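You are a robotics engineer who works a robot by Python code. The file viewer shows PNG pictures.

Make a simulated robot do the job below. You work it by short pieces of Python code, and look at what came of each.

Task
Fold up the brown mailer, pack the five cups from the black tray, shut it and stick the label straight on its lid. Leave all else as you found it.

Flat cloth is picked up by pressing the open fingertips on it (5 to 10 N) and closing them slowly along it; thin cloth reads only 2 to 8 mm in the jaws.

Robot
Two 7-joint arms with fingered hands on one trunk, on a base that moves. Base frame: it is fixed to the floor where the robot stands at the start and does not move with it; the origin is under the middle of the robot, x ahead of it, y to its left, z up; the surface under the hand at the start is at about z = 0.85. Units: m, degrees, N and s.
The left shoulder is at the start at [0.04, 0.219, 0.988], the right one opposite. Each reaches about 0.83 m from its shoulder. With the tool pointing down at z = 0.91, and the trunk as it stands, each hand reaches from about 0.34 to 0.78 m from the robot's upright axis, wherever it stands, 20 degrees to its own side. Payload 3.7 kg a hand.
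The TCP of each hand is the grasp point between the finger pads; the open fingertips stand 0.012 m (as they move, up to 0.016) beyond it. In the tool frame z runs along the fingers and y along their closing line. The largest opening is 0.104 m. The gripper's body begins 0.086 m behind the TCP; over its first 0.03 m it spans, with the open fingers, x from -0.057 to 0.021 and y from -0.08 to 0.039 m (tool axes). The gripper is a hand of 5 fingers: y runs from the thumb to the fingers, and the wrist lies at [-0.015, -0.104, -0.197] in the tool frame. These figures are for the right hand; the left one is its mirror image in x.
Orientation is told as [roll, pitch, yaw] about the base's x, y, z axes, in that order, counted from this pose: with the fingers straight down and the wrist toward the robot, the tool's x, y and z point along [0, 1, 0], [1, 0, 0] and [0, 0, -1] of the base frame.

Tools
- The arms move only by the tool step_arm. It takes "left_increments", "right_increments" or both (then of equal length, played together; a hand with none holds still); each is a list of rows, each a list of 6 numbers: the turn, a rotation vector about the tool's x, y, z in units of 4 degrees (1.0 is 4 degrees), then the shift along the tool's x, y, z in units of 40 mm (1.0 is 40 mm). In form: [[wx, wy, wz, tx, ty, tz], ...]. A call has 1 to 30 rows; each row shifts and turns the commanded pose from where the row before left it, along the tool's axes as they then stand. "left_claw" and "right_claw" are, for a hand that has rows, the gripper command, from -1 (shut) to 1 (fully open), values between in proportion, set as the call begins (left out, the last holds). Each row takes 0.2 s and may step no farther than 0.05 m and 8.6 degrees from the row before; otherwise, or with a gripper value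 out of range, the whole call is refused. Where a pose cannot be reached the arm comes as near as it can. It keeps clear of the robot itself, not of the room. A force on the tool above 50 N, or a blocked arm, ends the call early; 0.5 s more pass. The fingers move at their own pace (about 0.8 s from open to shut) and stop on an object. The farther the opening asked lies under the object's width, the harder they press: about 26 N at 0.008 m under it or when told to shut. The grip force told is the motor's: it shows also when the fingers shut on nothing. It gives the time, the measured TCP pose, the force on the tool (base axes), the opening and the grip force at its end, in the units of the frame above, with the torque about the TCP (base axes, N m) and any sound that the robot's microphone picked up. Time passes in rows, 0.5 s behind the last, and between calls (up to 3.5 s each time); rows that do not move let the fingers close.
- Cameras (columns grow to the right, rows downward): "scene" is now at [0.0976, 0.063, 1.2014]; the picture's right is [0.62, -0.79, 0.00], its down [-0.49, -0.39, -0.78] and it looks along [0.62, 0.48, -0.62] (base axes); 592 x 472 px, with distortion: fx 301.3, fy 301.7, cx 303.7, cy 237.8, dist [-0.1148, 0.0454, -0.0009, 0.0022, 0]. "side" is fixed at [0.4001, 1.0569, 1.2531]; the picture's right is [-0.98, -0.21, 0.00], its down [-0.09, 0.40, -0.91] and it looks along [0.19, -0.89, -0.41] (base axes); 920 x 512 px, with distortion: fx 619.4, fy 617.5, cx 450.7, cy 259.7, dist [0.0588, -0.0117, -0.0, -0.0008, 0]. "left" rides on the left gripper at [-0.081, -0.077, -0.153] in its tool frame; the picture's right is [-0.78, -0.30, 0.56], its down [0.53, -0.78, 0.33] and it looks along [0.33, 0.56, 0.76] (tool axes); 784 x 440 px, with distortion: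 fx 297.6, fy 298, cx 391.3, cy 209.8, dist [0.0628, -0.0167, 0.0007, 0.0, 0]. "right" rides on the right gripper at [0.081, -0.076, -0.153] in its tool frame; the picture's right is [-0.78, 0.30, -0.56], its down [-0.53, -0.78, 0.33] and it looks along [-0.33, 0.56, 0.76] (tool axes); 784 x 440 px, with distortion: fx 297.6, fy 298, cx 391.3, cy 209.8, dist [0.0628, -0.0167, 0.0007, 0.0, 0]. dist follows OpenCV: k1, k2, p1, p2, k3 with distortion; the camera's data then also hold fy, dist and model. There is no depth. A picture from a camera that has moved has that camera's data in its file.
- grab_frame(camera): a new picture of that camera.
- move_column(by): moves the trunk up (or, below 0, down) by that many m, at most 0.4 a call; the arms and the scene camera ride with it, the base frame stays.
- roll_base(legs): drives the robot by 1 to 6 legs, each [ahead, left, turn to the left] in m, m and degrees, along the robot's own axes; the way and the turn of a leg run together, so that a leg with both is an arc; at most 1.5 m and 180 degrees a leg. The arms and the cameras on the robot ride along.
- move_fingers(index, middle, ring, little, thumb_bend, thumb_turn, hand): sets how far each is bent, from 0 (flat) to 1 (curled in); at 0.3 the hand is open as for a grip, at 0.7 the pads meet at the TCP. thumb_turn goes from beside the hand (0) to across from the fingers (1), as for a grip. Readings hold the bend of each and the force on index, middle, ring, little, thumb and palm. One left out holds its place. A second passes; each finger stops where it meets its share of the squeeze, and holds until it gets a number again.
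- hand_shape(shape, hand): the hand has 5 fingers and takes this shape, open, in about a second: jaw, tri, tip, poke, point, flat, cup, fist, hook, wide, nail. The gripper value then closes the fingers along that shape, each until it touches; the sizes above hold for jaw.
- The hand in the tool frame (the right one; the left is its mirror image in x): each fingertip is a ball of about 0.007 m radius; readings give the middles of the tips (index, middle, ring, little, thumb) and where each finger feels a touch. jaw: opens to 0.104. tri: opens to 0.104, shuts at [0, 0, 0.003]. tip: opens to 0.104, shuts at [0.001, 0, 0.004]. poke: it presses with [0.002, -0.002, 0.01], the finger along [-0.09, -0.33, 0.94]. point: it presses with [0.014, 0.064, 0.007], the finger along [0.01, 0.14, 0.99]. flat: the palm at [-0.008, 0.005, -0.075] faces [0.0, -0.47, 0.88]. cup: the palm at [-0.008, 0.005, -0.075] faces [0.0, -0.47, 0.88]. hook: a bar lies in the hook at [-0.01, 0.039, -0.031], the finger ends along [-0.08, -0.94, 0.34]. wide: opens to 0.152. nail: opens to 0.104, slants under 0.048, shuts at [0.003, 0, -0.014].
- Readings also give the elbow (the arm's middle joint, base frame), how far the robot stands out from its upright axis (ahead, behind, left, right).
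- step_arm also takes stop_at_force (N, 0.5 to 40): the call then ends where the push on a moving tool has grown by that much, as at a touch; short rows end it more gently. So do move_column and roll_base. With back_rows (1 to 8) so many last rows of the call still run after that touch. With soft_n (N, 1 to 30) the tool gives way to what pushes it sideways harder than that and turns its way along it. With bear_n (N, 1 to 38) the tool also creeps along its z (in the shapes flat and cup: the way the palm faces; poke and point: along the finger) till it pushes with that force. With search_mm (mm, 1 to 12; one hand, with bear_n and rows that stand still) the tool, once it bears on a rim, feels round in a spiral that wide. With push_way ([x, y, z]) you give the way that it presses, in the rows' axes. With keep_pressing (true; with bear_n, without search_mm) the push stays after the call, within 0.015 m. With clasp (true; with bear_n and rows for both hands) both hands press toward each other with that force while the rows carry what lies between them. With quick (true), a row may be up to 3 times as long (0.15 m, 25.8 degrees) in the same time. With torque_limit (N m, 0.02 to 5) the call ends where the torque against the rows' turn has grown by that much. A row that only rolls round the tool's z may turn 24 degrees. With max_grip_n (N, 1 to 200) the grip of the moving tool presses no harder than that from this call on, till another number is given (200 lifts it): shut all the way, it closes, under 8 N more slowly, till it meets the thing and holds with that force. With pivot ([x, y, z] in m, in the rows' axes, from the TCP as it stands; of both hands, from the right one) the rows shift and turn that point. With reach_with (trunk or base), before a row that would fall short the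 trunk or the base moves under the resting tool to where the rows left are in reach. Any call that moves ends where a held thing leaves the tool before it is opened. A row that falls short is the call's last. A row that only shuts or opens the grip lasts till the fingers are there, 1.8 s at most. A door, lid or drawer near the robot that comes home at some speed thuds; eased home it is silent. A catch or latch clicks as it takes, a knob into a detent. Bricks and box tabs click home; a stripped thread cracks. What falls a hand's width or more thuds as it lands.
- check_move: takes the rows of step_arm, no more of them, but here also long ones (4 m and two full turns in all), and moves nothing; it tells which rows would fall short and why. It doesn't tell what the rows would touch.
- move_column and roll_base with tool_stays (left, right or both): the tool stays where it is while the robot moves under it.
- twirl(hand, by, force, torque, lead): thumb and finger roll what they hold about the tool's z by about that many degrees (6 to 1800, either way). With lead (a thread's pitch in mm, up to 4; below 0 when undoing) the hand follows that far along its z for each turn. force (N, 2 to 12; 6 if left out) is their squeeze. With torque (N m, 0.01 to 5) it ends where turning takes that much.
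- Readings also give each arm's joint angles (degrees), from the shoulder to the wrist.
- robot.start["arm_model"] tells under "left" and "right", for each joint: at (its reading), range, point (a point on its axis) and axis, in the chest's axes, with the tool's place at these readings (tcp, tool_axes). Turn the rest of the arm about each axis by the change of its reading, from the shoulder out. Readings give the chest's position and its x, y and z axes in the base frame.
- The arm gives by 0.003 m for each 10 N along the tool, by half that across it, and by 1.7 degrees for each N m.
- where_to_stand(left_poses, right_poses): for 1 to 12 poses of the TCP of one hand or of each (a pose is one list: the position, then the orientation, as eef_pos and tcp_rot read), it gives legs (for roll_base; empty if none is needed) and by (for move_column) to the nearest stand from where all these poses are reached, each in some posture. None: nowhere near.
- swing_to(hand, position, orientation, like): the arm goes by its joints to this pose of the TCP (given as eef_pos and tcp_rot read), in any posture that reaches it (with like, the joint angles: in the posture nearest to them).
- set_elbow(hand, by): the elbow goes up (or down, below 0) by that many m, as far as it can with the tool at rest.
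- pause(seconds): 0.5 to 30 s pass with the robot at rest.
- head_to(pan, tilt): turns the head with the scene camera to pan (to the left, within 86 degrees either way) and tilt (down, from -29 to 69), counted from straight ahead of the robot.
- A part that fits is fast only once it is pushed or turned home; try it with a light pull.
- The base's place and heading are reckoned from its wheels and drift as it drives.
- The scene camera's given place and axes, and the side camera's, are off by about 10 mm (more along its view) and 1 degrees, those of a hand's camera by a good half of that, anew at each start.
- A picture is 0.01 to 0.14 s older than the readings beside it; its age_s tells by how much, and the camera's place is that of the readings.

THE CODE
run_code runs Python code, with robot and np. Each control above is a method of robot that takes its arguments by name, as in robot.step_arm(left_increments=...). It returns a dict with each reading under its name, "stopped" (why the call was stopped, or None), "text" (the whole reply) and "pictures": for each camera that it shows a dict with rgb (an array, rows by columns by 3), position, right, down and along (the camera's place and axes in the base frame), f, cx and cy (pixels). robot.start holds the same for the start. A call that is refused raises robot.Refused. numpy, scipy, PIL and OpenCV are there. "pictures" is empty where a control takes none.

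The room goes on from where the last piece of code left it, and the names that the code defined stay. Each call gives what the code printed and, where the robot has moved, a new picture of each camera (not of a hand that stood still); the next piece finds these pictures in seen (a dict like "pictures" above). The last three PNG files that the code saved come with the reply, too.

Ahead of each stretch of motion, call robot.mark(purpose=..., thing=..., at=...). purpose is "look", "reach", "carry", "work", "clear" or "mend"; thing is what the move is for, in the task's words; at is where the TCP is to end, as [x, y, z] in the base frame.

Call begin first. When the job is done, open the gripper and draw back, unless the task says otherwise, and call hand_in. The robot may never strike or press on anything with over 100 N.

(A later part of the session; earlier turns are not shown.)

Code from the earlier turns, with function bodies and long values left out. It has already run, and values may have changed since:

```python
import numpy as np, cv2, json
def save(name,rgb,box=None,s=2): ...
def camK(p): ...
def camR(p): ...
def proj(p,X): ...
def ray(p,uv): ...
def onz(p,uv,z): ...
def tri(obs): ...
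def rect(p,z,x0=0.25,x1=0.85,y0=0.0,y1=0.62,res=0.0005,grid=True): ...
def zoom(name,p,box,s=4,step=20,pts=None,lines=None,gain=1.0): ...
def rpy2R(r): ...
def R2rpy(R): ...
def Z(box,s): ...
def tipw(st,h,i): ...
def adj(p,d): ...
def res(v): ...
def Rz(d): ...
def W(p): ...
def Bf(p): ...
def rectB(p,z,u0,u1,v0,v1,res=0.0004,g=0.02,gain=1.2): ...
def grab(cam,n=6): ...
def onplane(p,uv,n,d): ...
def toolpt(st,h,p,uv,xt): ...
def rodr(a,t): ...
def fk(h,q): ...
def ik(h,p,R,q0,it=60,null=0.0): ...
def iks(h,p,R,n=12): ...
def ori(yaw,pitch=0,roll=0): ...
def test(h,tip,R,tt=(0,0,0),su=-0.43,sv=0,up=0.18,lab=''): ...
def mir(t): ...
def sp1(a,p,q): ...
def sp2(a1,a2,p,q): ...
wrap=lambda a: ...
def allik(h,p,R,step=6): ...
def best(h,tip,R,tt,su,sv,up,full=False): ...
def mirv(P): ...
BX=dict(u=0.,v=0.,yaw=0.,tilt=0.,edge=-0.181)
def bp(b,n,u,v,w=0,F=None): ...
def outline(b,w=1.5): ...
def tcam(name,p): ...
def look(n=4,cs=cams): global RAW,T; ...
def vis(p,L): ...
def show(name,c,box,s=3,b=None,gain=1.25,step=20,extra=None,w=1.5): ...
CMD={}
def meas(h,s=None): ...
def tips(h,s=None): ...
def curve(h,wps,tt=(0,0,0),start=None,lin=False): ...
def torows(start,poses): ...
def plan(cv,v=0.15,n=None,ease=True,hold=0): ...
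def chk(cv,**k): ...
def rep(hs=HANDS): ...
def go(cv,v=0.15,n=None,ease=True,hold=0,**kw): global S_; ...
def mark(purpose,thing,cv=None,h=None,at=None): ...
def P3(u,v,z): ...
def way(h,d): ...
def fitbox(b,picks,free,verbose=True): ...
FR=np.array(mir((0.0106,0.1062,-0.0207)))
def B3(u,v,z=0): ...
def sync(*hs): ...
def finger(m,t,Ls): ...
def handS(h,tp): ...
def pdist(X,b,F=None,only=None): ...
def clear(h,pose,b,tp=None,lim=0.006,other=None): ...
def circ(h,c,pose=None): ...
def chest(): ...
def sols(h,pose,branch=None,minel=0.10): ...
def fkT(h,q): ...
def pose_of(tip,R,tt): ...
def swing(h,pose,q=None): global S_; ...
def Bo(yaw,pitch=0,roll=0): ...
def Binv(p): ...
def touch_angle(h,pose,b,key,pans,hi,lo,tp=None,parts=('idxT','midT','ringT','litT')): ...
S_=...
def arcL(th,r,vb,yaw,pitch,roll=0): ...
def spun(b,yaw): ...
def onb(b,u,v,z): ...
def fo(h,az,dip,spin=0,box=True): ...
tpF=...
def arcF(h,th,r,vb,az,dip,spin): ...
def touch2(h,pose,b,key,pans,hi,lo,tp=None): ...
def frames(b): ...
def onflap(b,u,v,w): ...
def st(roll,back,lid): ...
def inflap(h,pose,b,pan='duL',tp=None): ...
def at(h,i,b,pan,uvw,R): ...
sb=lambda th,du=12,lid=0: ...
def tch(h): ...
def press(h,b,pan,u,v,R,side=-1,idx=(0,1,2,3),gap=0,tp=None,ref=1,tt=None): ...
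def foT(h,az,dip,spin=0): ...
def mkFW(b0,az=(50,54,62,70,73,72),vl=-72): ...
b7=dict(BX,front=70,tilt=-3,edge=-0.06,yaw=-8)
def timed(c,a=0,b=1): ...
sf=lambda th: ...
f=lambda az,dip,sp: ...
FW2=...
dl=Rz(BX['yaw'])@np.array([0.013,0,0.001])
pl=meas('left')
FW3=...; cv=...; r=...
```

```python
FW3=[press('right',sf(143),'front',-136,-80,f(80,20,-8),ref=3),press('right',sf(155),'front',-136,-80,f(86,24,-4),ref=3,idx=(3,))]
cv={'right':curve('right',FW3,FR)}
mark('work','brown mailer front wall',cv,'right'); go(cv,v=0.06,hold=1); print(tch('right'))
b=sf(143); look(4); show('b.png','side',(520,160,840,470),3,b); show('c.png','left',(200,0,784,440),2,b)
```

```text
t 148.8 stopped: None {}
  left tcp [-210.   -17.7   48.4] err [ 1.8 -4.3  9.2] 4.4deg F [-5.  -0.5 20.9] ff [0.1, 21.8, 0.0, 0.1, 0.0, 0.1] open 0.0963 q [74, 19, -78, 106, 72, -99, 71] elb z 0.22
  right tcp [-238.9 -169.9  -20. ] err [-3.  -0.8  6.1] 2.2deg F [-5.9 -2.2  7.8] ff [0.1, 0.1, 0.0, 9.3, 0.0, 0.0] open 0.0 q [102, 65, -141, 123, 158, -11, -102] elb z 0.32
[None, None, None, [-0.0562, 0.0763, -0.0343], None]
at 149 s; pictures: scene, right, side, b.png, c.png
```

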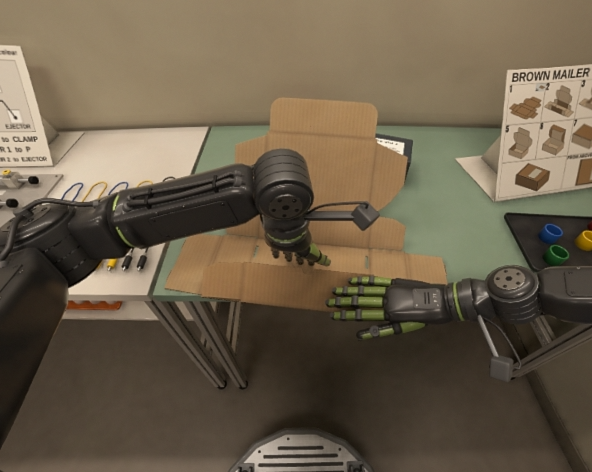

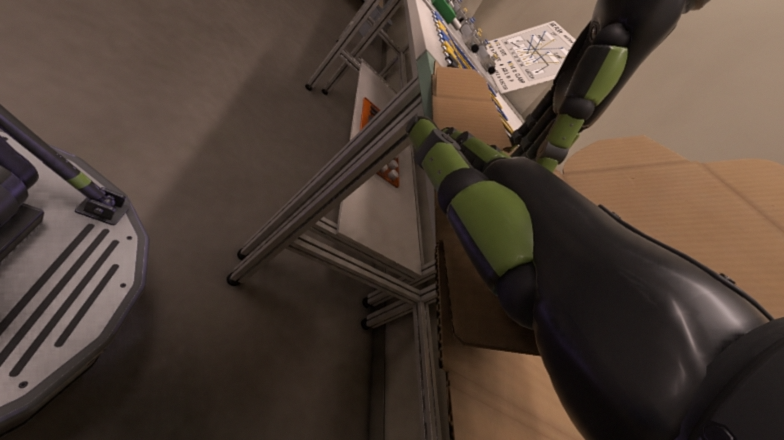

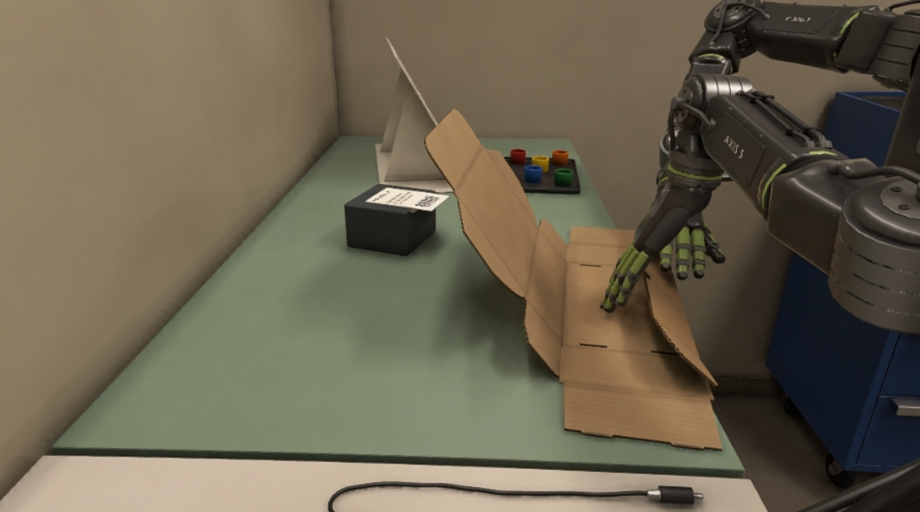

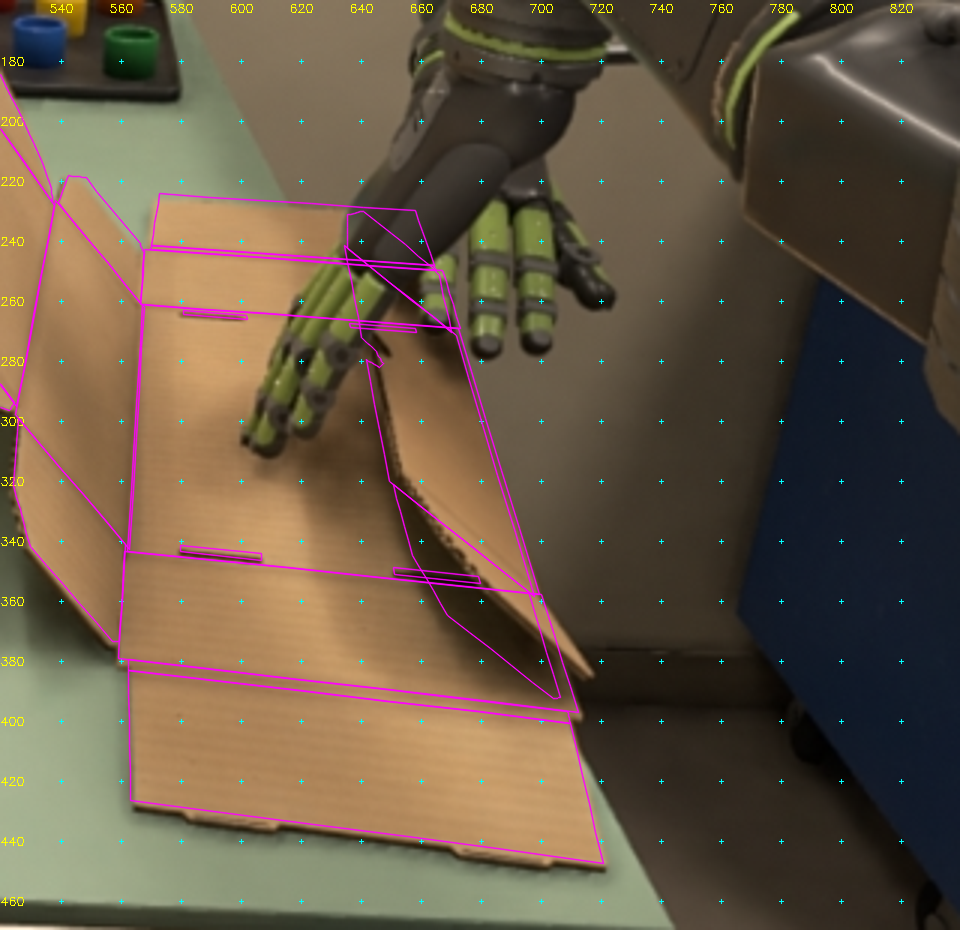

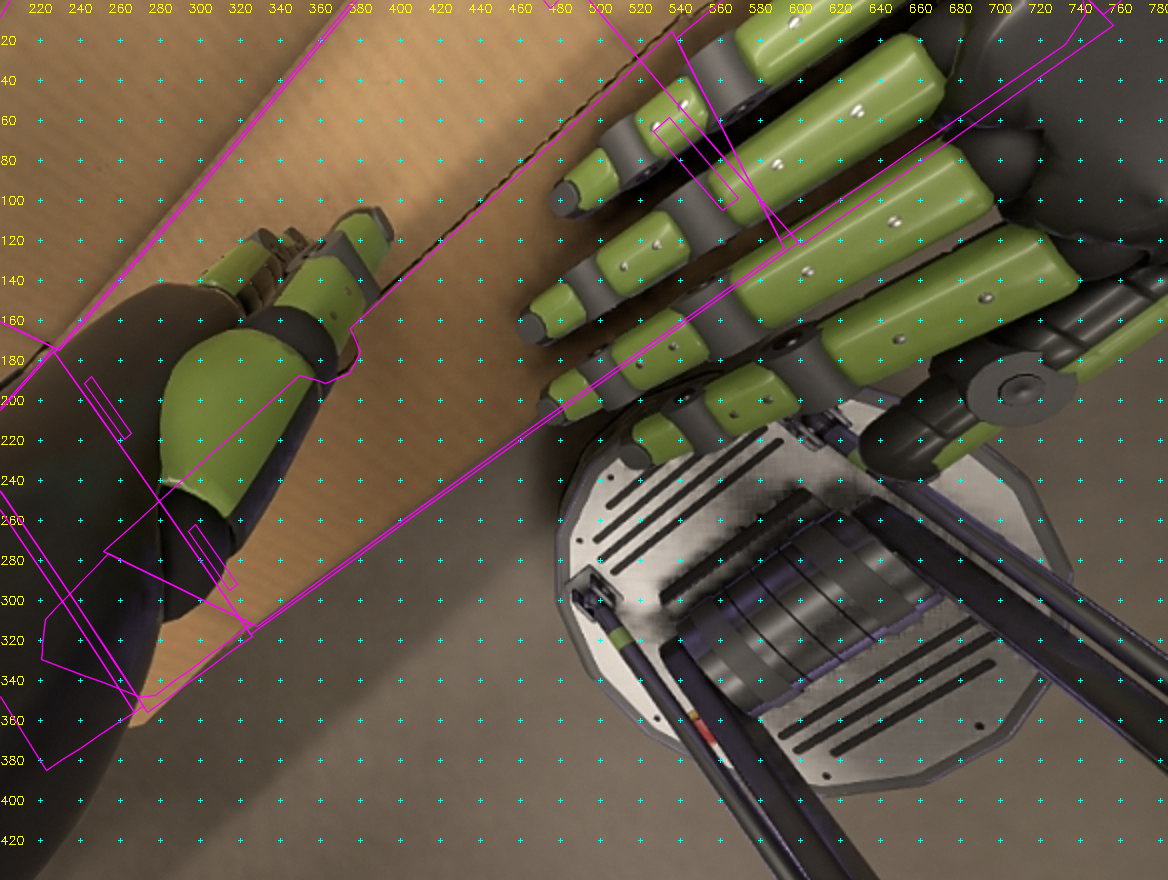

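```python
FW4=[press('right',sf(118),'front',-134,-84,f(90,28,-2),ref=3,idx=(3,)),press('right',sf(92),'front',-132,-92,f(92,34,0),ref=3,idx=(3,)),press('right',sf(66),'front',-130,-104,f(94,40,0),ref=3,idx=(3,)),press('right',sf(66),'front',-132,-190,f(96,50,0),ref=3,idx=(3,),gap=4)]
cv={'right':curve('right',FW4,FR)}; r=chk(cv,v=0.13)
print([clear('right',pose_of(q,R,FR),sf(th),tp=tpF['right'],lim=0.005) for (q,R),th in zip(FW4,(118,92,66,66))])
if 'every row' in r['text']:
    mark('clear','brown mailer front wall',cv,'right'); go(cv,v=0.13)
    b=sf(74); look(4); show('a.png','scene',(130,160,500,420),3,b); show('b.png','side',(520,160,840,470),3,b); show('c.png','left',(200,0,784,440),2,b)
```

```text
rows 8 every row is in reach
right fingertips at the last pose, as now bent (base frame): [[0.156, 0.099, 0.878], [0.178, 0.111, 0.872], [0.201, 0.107, 0.879], [0.224, 0.09, 0.895], [0.133, 0.061, 0.907]]
[{'litT/front': 0}, {'lit/front': 1, 'litT/front': 0}, {'lit/front': -8, 'litT/front': -5, 'lit/feR': -5, 'litT/feR': 0}, {'litT/feR': 1}]
t 151.3 stopped: None {}
  left tcp [-209.5  -17.9   48.1] err [ 2.3 -4.5  8.9] 4.3deg F [-3.7 -1.2 21.8] ff [0.0, 22.4, 0.0, 0.1, 0.0, 0.0] open 0.0963 q [75, 19, -79, 106, 73, -98, 71] elb z 0.23
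  right tcp [-330.9 -296.4   21.7] err [-0.7 -2.7 -0.1] 0.4deg F [ 0.  -0.5  0.2] ff [0.0, 0.0, 0.0, 0.1, 0.0, 0.0] open 0.0 q [111, 93, -127, 138, 97, -61, -48] elb z 0.29
at 151 s; pictures: scene, right, side, a.png, b.png, c.png
```

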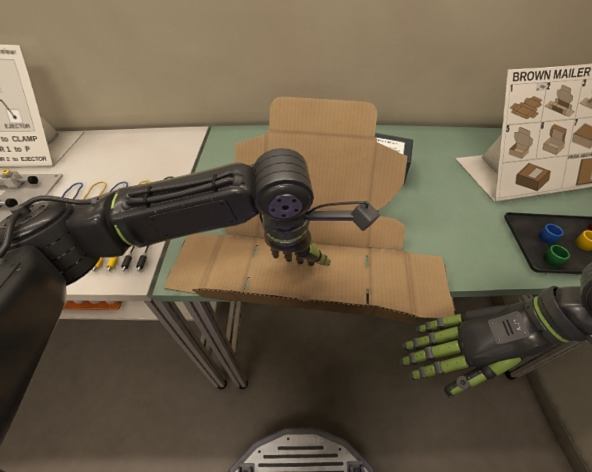

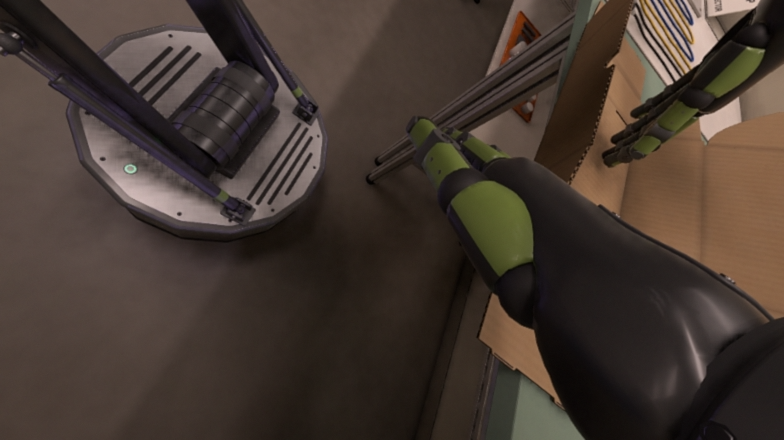

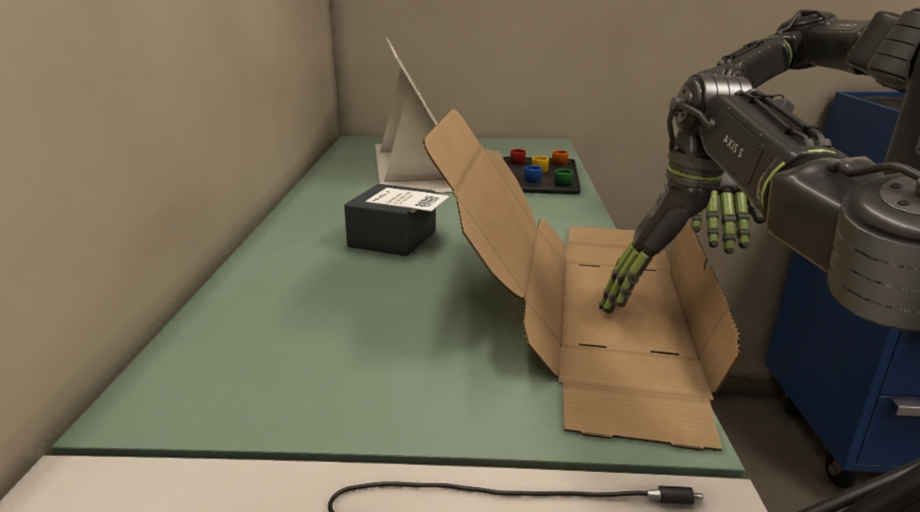

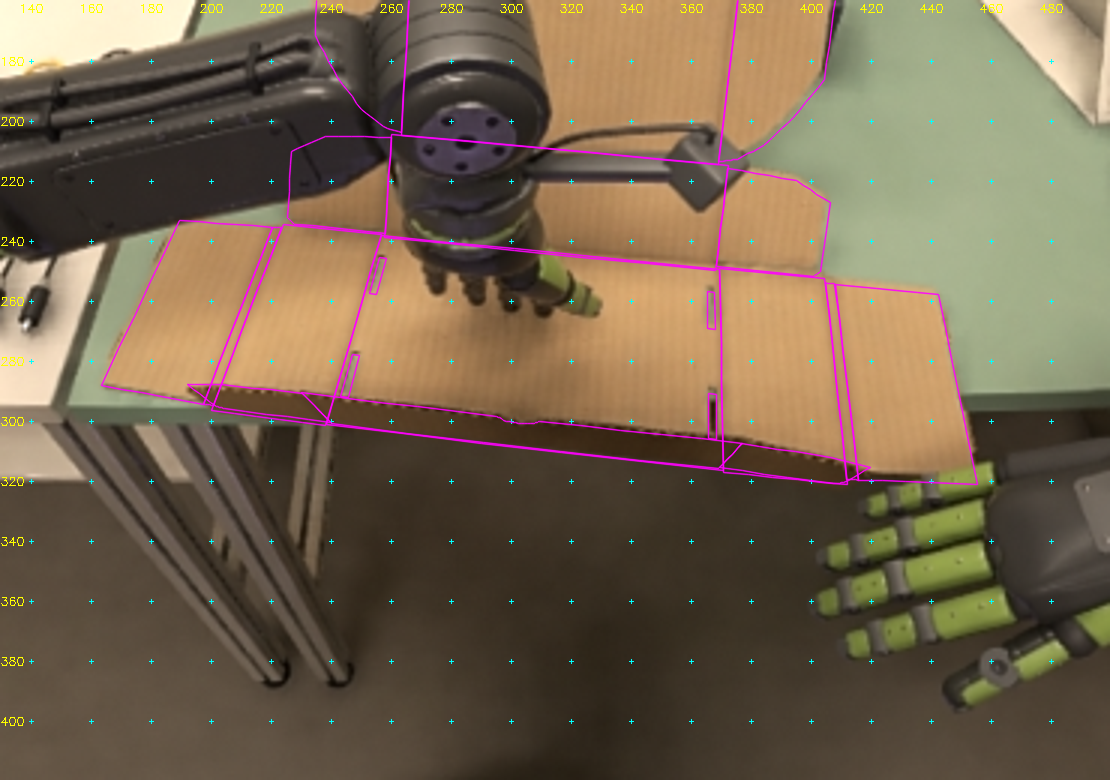

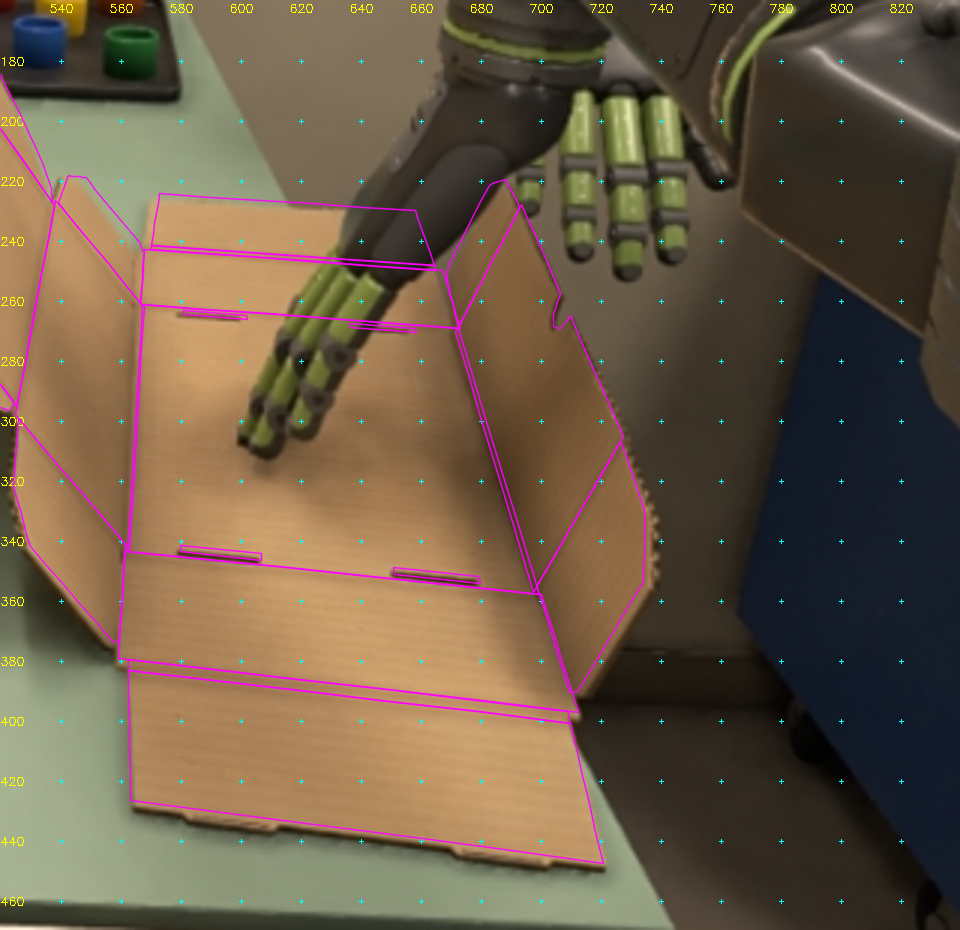

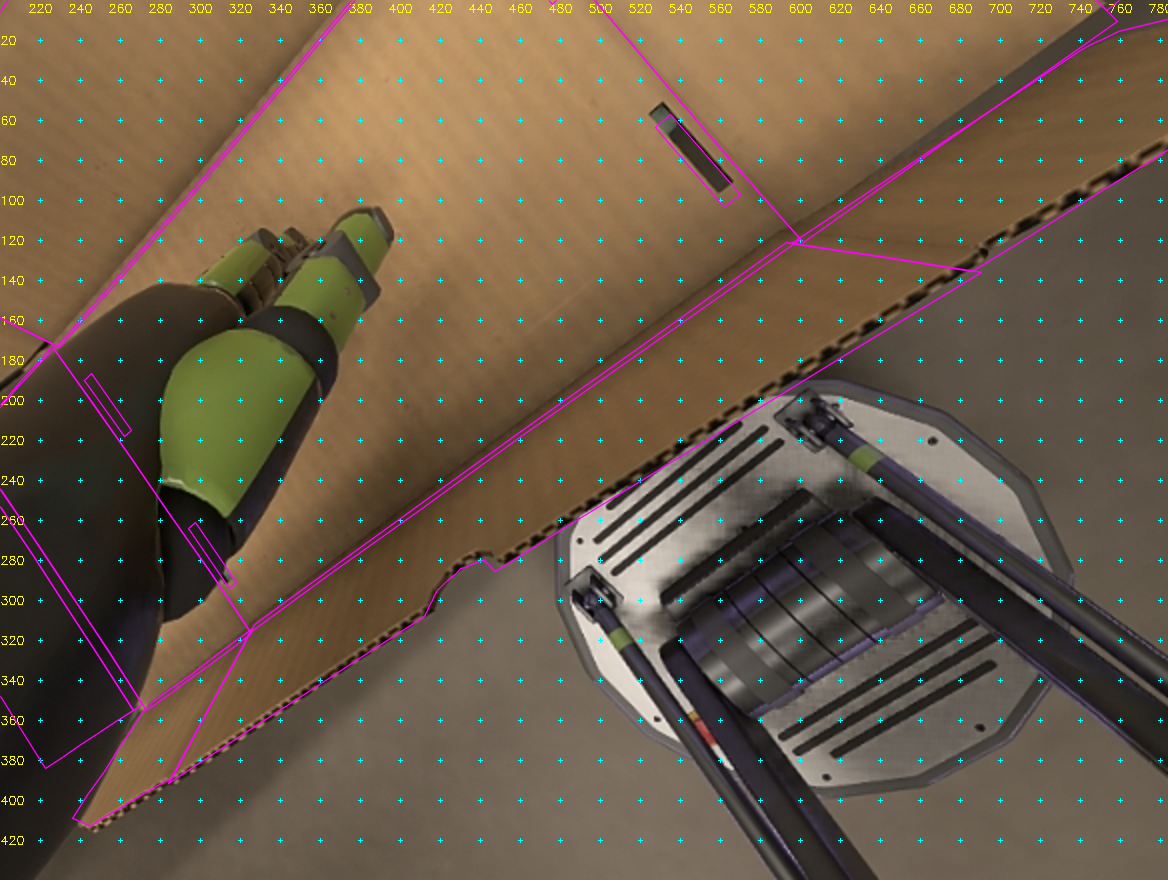

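```python
BX.update(front=74,feR=-2,feL=-2)
def fingers(h,**k):
    global S_
    S_=robot.move_fingers(hand=h,**k); rep((h,)); print(S_[h+'_fingertips'],S_[h+'_bend'])
def shape(h,s):
    global S_
    S_=robot.hand_shape(hand=h,shape=s); rep((h,)); print(S_[h+'_fingertips'],S_[h+'_bend'])
mark('reach','brown mailer front right ear',at=CMD['right'][0])
fingers('right',middle=0.95,ring=0.95,little=0.95,thumb_bend=0.6)
look(3); show('a.png','scene',(330,230,592,440),4,None,extra=circ('right','scene')); show('b.png','side',(640,150,820,320),4,None)
```

```text
t 153.4 stopped: None {}
  right tcp [-330.6 -293.9   21.5] err [-0.4 -0.2 -0.3] 0.4deg F [ 0.2 -0.   0.2] ff [0.1, 0.0, 0.1, 0.0, 0.0, 0.0] open 0.116 q [111, 92, -127, 138, 97, -60, -47] elb z 0.29
[[0.0116, 0.0958, -0.0258], [-0.0106, 0.013, 0.003], [-0.0278, 0.0104, 0.0034], [-0.0473, 0.0068, -0.0149], [0.0967, 0.0087, -0.0711]] [0.0, 0.67, 0.65, 0.71, 0.38, 0.1]
at 153 s; pictures: scene, right, side, a.png, b.png
```

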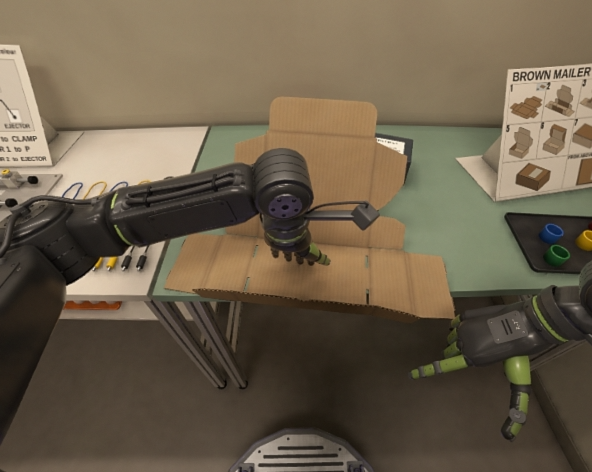

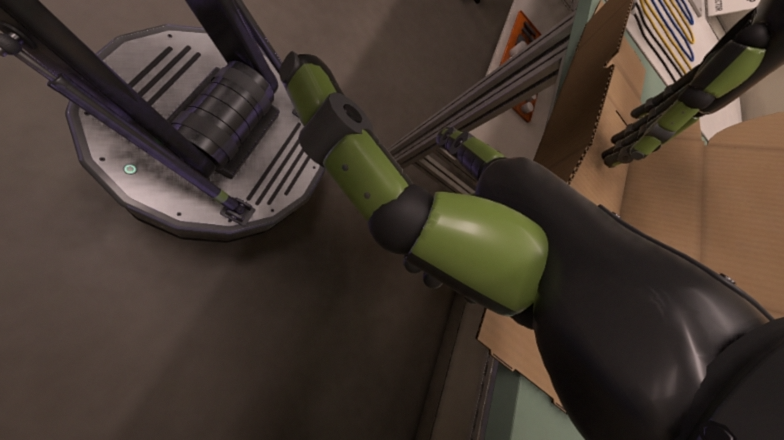

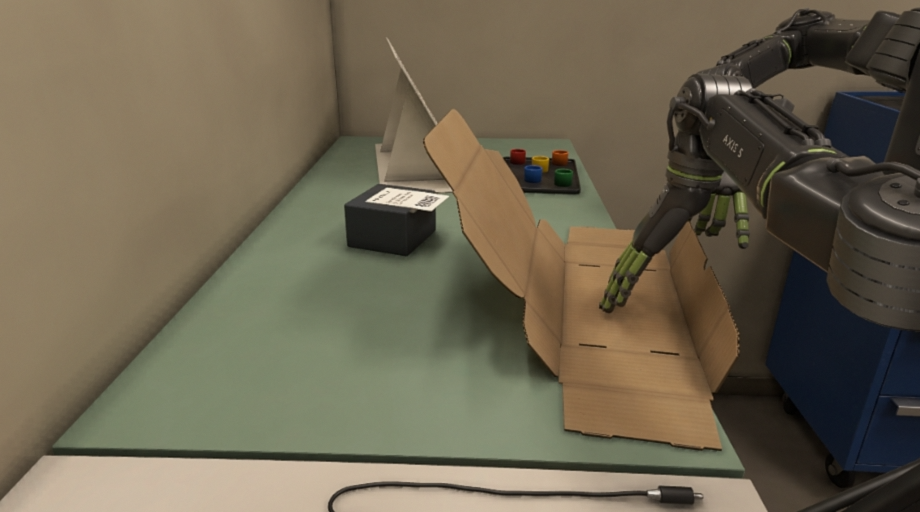

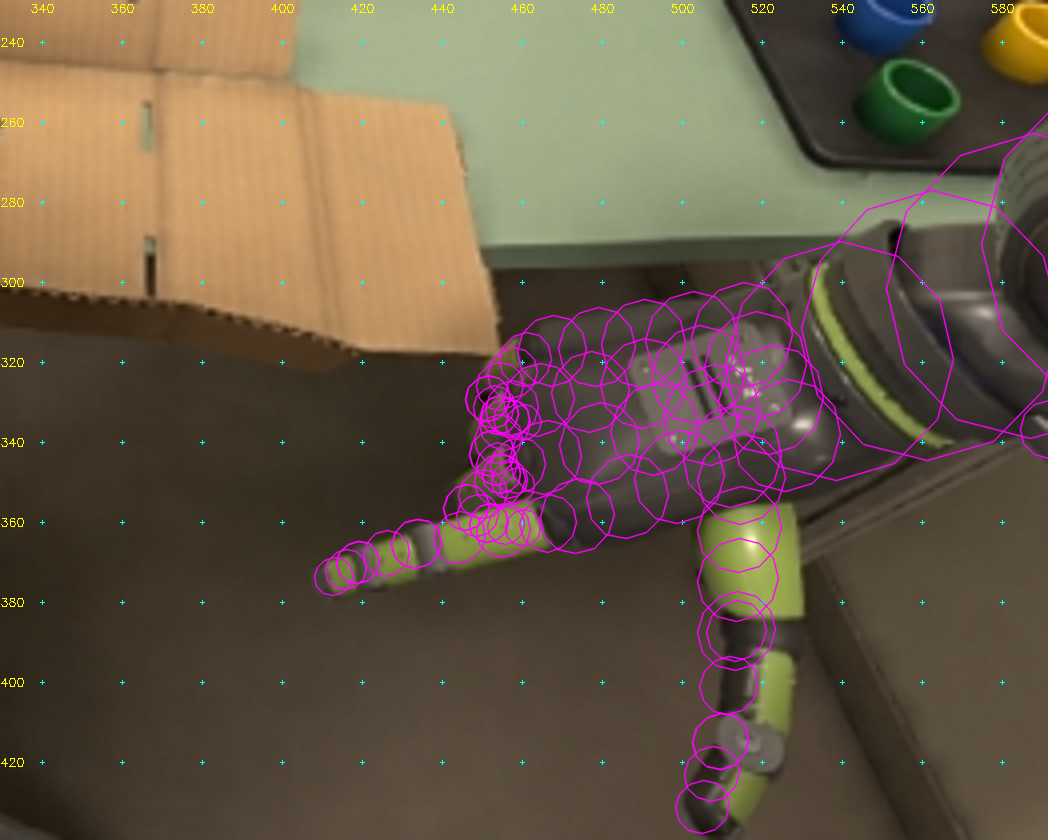

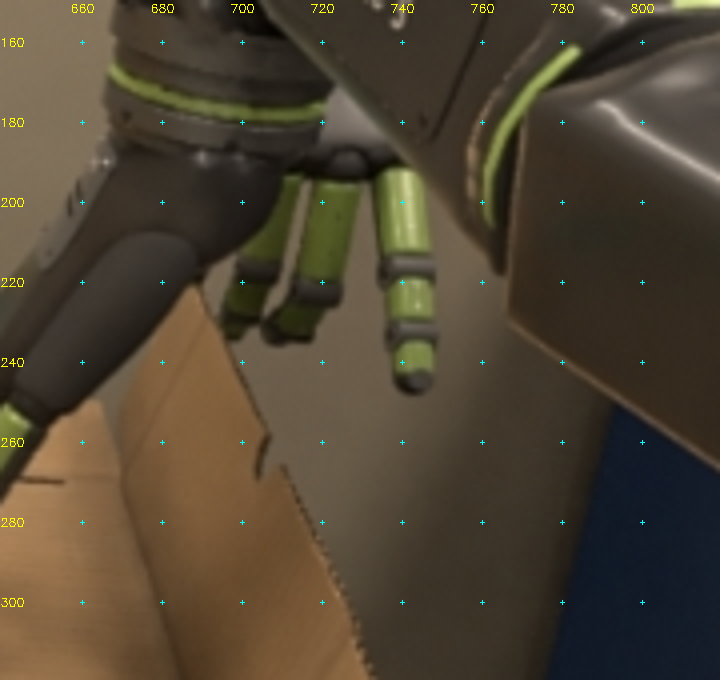

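```python
import re
def tipsnow(h):
    r=robot.check_move(**{h+'_increments':[[0.]*6]}); m=re.search(r'as now bent \(base frame\): (\[\[.*?\]\])',r['text']); P=np.array(json.loads(m.group(1)))
    p,R=meas(h); return (np.array([Bf(x) for x in P])-p)@R
tpS=tipsnow('right'); print(np.round(tpS*1e3))
```

```text
[[ 12.  97. -24.]
 [-10.  14.   3.]
 [-28.  11.   3.]
 [-48.   7. -15.]
 [ 96.   9. -72.]]
at 153 s; pictures: scene, side
```

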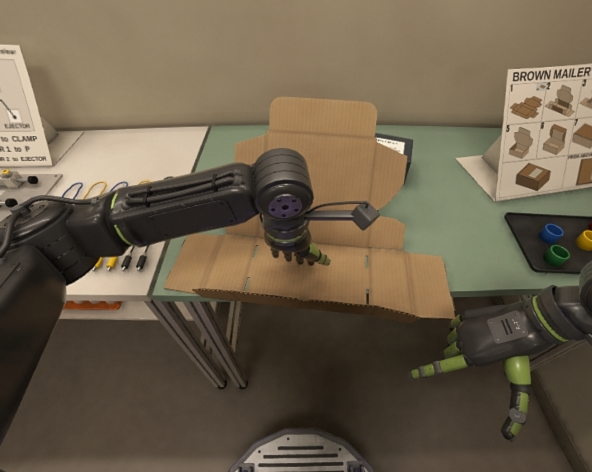

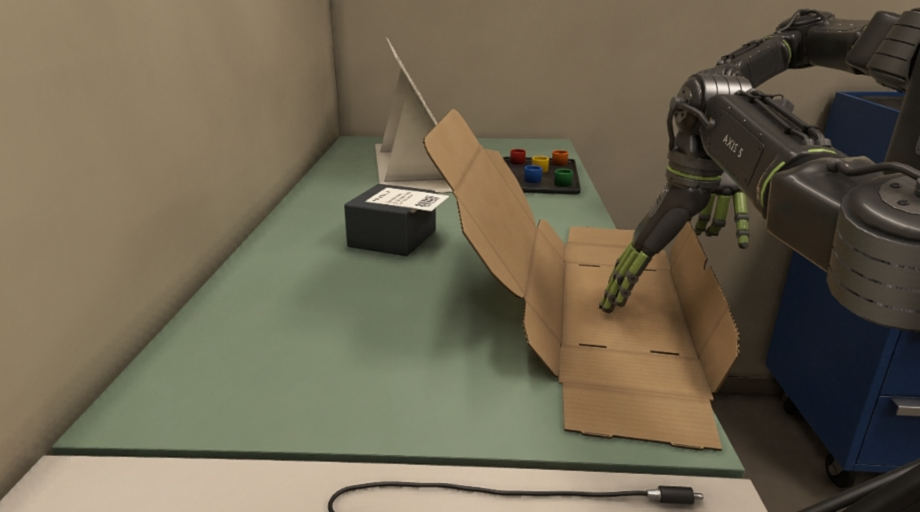

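```python
IR=np.array([0.0116,0.0958,-0.0258])
cv={'right':curve('right',[(bp(BX,'feR',-114,-168,-15),fo('right',86,58,0))],IR)}; r=chk(cv,v=0.12)
print([clear('right',cv['right'][0](s),BX,lim=0.008) for s in (0.5,0.75,1)])
if 'every row' in r['text']:
    mark('reach','brown mailer front right ear',cv); go(cv,v=0.12); print(S_['right_fingertips'],S_['right_bend'])
```

```text
rows 4 every row is in reach
right fingertips at the last pose, as now bent (base frame): [[0.232, 0.111, 0.88], [0.25, 0.022, 0.879], [0.267, 0.018, 0.88], [0.287, 0.02, 0.898], [0.144, 0.046, 0.951]]
[{}, {}, {'idx/feR': -3, 'idxT/feR': 1}]
t 154.7 stopped: None {}
  left tcp [-209.7  -17.7   46.6] err [ 2.1 -4.3  7.4] 4.4deg F [-3.9 -0.8 21. ] ff [0.1, 20.9, 0.0, 0.0, 0.0, 0.1] open 0.0963 q [75, 19, -79, 106, 73, -98, 71] elb z 0.23
  right tcp [-269.8 -294.1   37.7] err [ 1.1 -0.8  0.4] 0.1deg F [ 0.3 -0.3  0.2] ff [0.1, 0.0, 0.0, 0.0, 0.1, 0.0] open 0.1157 q [111, 78, -123, 131, 94, -61, -28] elb z 0.32
[[0.0116, 0.0958, -0.0258], [-0.0091, -0.0187, -0.0312], [-0.0241, -0.0205, -0.0242], [-0.0378, -0.0194, -0.0379], [0.0962, 0.0069, -0.0715]] [0.0, 0.87, 0.83, 0.86, 0.42, 0.09]
at 155 s; pictures: scene, right, side
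```

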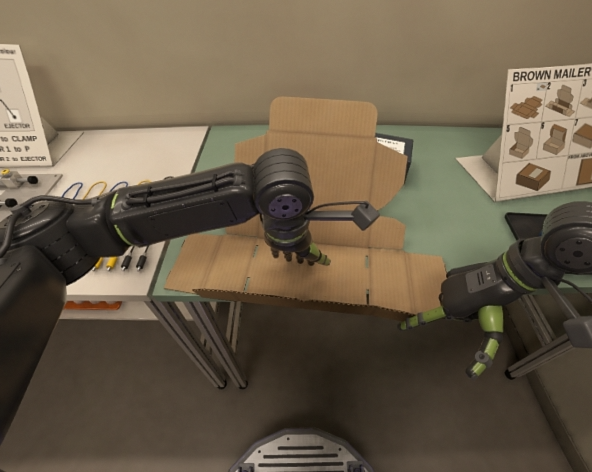

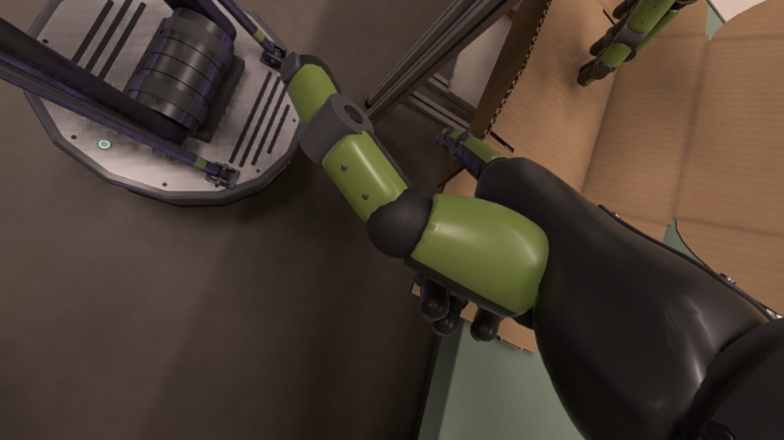

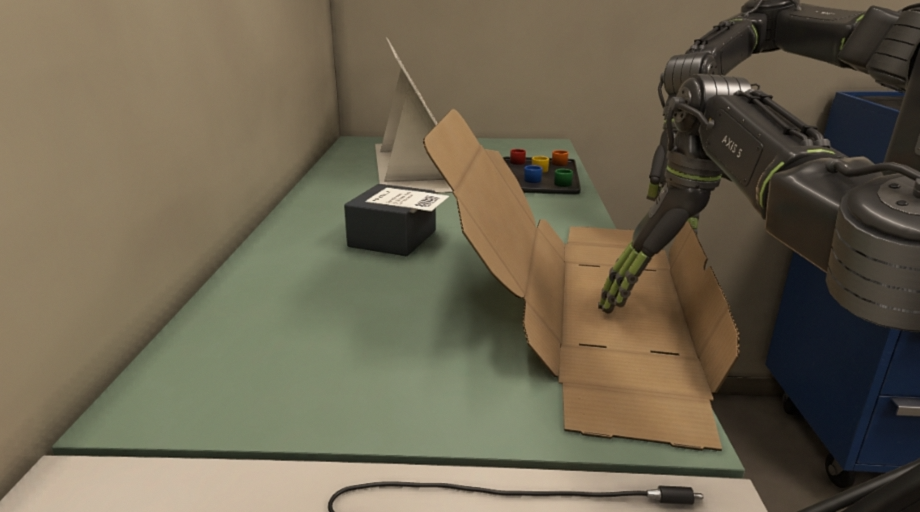

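```python
tpS=np.array(S_['right_fingertips'])
se=lambda th,ph:dict(BX,front=th,feR=ph)
EA=[(76,28,86,58),(77,58,88,59),(75,90,90,60),(70,120,92,62),(62,150,94,63)]
EW=[(bp(se(th,ph),'feR',-113,-166,-9),fo('right',az,dip,0)) for th,ph,az,dip in EA]
oth=('left',meas('left'),S_['left_fingertips'])
for (q,R),(th,ph,_,_) in zip(EW,EA): print(np.round(Binv(q)),clear('right',pose_of(q,R,IR),se(th,ph),lim=0.008,other=oth))
cv={'right':curve('right',EW,IR)}; r=chk(cv,v=0.07)
if 'every row' in r['text']:
    mark('work','brown mailer front right ear',cv); go(cv,v=0.07,hold=1); print(tch('right'),S_['right_fingertips'])
    b=se(62,150); look(4); show('a.png','scene',(230,200,480,380),4.4,b); show('b.png','right',(300,0,700,300),2.8,b); show('c.png','left',(400,0,784,300),2.8,b)
```

```text
[ -72. -165.   40.] {'idx/feR': -4, 'idxT/feR': -4}
[ -50. -151.   44.] {'idx/feR': -2, 'idxT/feR': -2}
[ -40. -127.   48.] {'idx/feR': 0, 'idxT/feR': 0}
[ -46. -102.   51.] {'idx/feR': 3, 'idxT/feR': 0}
[-66. -81.  48.] {'idx/feR': 7, 'idxT/feR': 0}
rows 10 every row is in reach
right fingertips at the last pose, as now bent (base frame): [[0.268, 0.198, 0.896], [0.298, 0.096, 0.946], [0.313, 0.093, 0.941], [0.326, 0.102, 0.953], [0.19, 0.127, 0.973]]
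t 157.7 stopped: None {}
  left tcp [-207.8  -17.8   48.3] err [ 4.  -4.4  9.1] 4.6deg F [-4.8  0.9 23.2] ff [0.2, 23.0, 0.0, 0.0, 0.1, 0.0] open 0.0963 q [75, 19, -79, 106, 73, -98, 71] elb z 0.23
  right tcp [-208.3 -211.4   59.6] err [-0.2  0.7 -2.1] 0.5deg F [-0.1 -0.6 -1.1] ff [0.8, 0.0, 0.1, 0.0, 0.0, 0.0] open 0.1145 q [108, 52, -116, 120, 100, -62, -22] elb z 0.36
[[0.0159, 0.1041, -0.0229], None, None, None, None] [[0.0107, 0.0959, -0.024], [-0.0091, -0.0123, -0.0498], [-0.0243, -0.0146, -0.0538], [-0.0414, -0.0147, -0.0592], [0.094, 0.0057, -0.0645]]
at 158 s; pictures: scene, right, side, a.png, b.png, c.png
```

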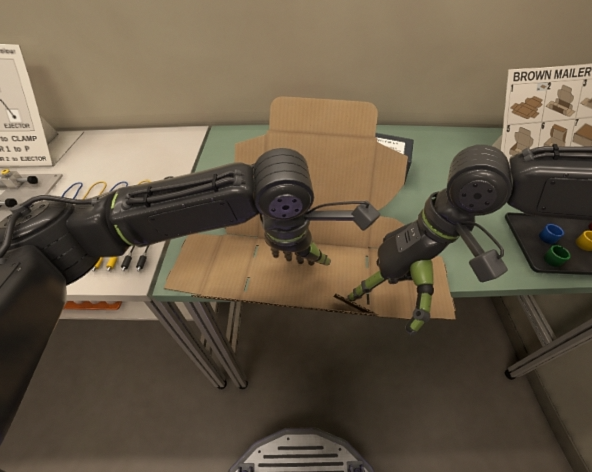

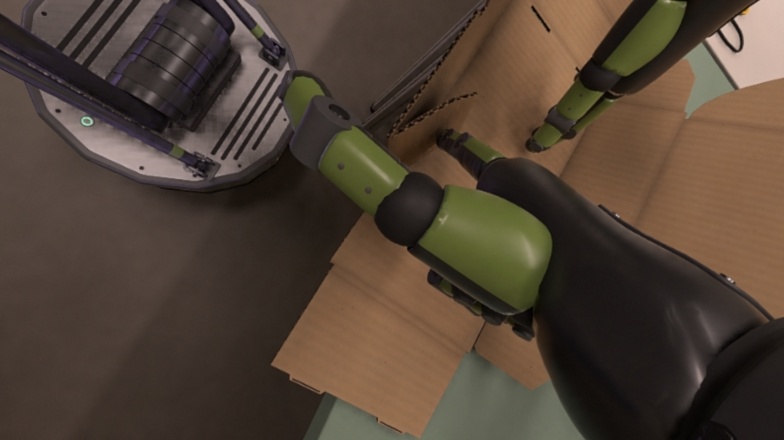

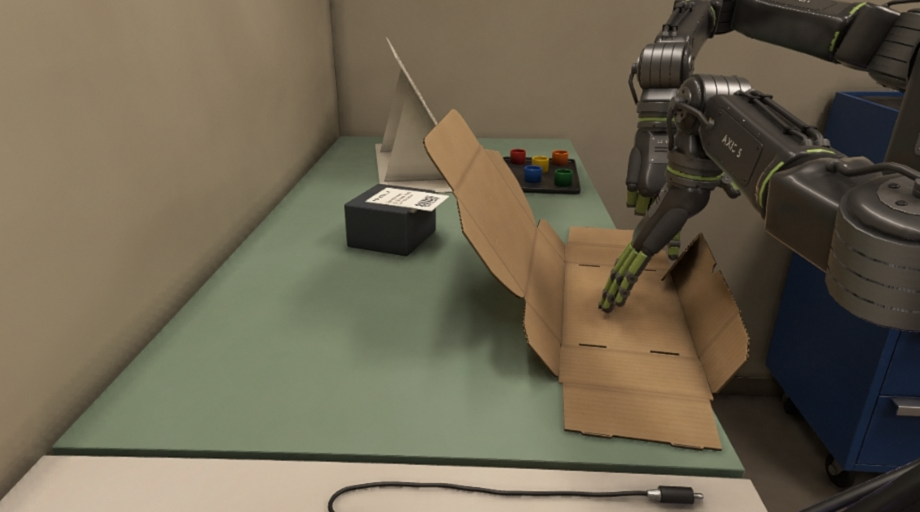

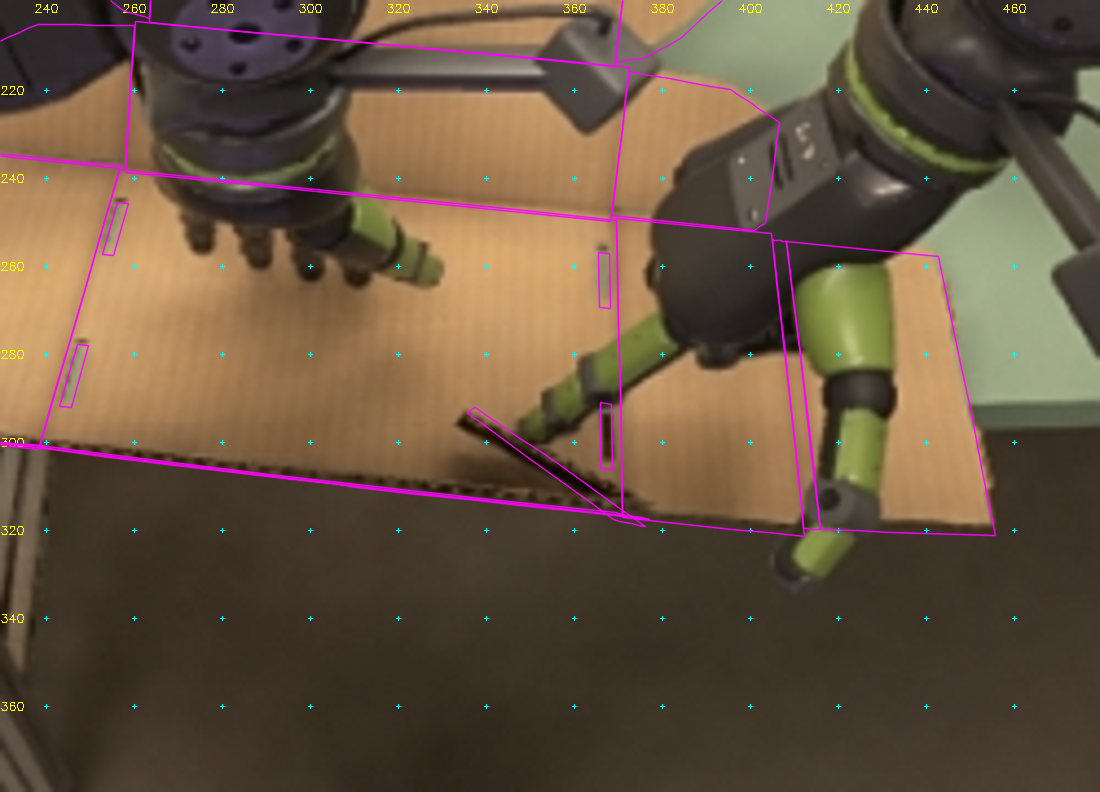

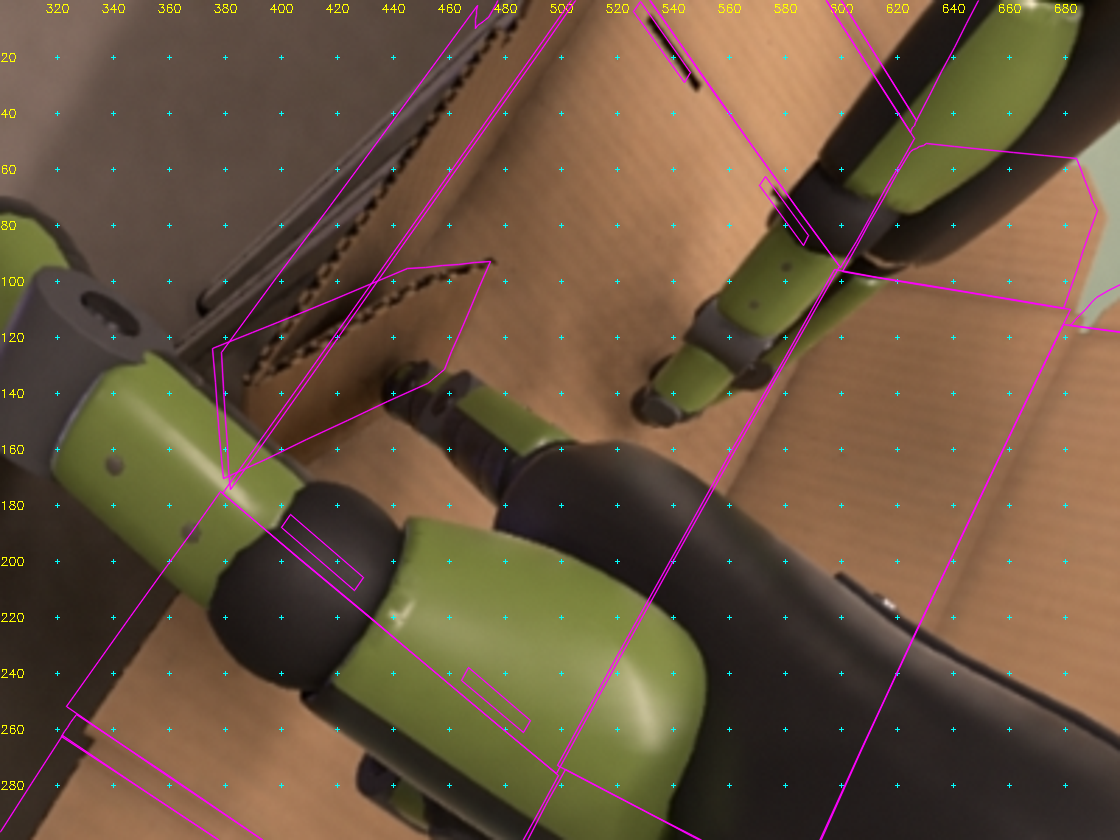

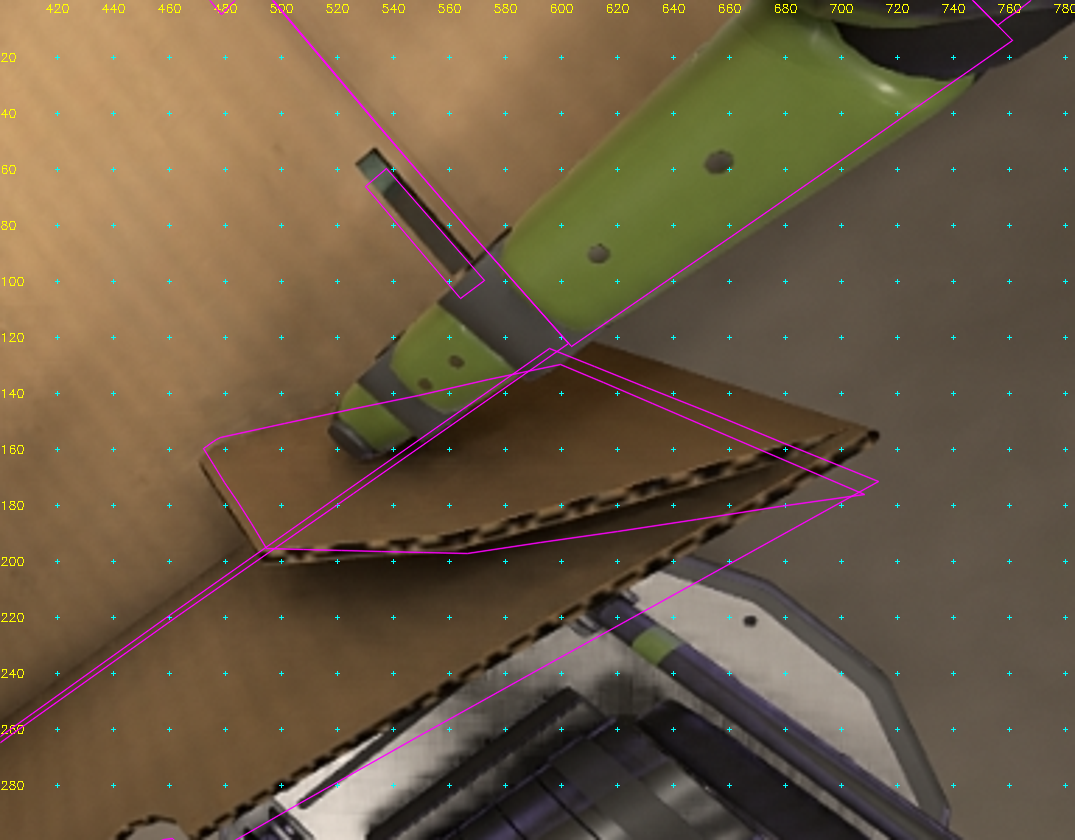

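```python
EW=[(bp(se(60,178),'feR',-113,-166,-9),fo('right',95,63,0))]
cv={'right':curve('right',EW,IR)}
mark('work','brown mailer front right ear',cv); go(cv,v=0.06,hold=1); print(tch('right'))
look(3,['left']); show('c.png','left',(400,0,784,300),2.8,se(62,175))
EW=[(bp(se(64,140),'feR',-113,-166,-9),fo('right',94,62,0)),(bp(se(66,105),'feR',-113,-168,-9),fo('right',93,60,0)),(bp(se(66,72),'feR',-113,-174,-9),fo('right',92,56,0)),(B3(10,-190,46),fo('right',94,48,0)),(B3(70,-214,36),fo('right',98,38,0))]
cv={'right':curve('right',EW,IR)}; r=chk(cv,v=0.12)
print([clear('right',cv['right'][0](s),se(66,90),lim=0.008) for s in (0.6,0.7,0.8,0.9,1)])
if 'every row' in r['text']:
    mark('reach','brown mailer back right ear',cv); go(cv,v=0.12)
    b=se(66,90); look(4); show('a.png','scene',(230,170,480,350),4.4,b); show('b.png','left',(400,0,784,300),2.8,b)
```

```text
t 159.0 stopped: None {}
  left tcp [-208.2  -17.7   48.4] err [ 3.6 -4.3  9.2] 4.5deg F [-5.4  0.2 23.4] ff [0.0, 22.6, 0.0, 0.0, 0.0, 0.1] open 0.0963 q [75, 19, -78, 106, 73, -98, 71] elb z 0.22
  right tcp [-224.1 -197.9   50.6] err [ 0.6  0.9 -0.9] 0.3deg F [ 1.  -1.9  1.8] ff [2.3, 0.0, 0.1, 0.1, 0.0, 0.0] open 0.1151 q [109, 50, -117, 123, 98, -59, -18] elb z 0.36
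[[0.0156, 0.1039, -0.0233], None, None, None, None]
rows 10 every row is in reach
right fingertips at the last pose, as now bent (base frame): [[0.408, 0.068, 0.883], [0.443, -0.037, 0.904], [0.459, -0.038, 0.909], [0.476, -0.035, 0.914], [0.339, -0.036, 0.921]]
[{}, {}, {}, {}, {}]
t 161.6 stopped: None {}
  left tcp [-207.5  -17.6   48.4] err [ 4.3 -4.2  9.2] 4.6deg F [-3.5  0.9 22.7] ff [0.0, 22.5, 0.0, 0.0, 0.0, 0.1] open 0.0963 q [75, 19, -79, 106, 72, -98, 71] elb z 0.22
  right tcp [ -84.8 -357.3    6. ] err [-0.   1.1 -0.9] 0.1deg F [ 1.2  1.3 -0.4] ff [0.0, 0.0, 0.0, 0.0, 0.0, 0.0] open 0.1142 q [88, 58, -108, 69, 137, -69, -93] elb z 0.29
at 162 s; pictures: scene, right, side, c.png, a.png, b.png
```

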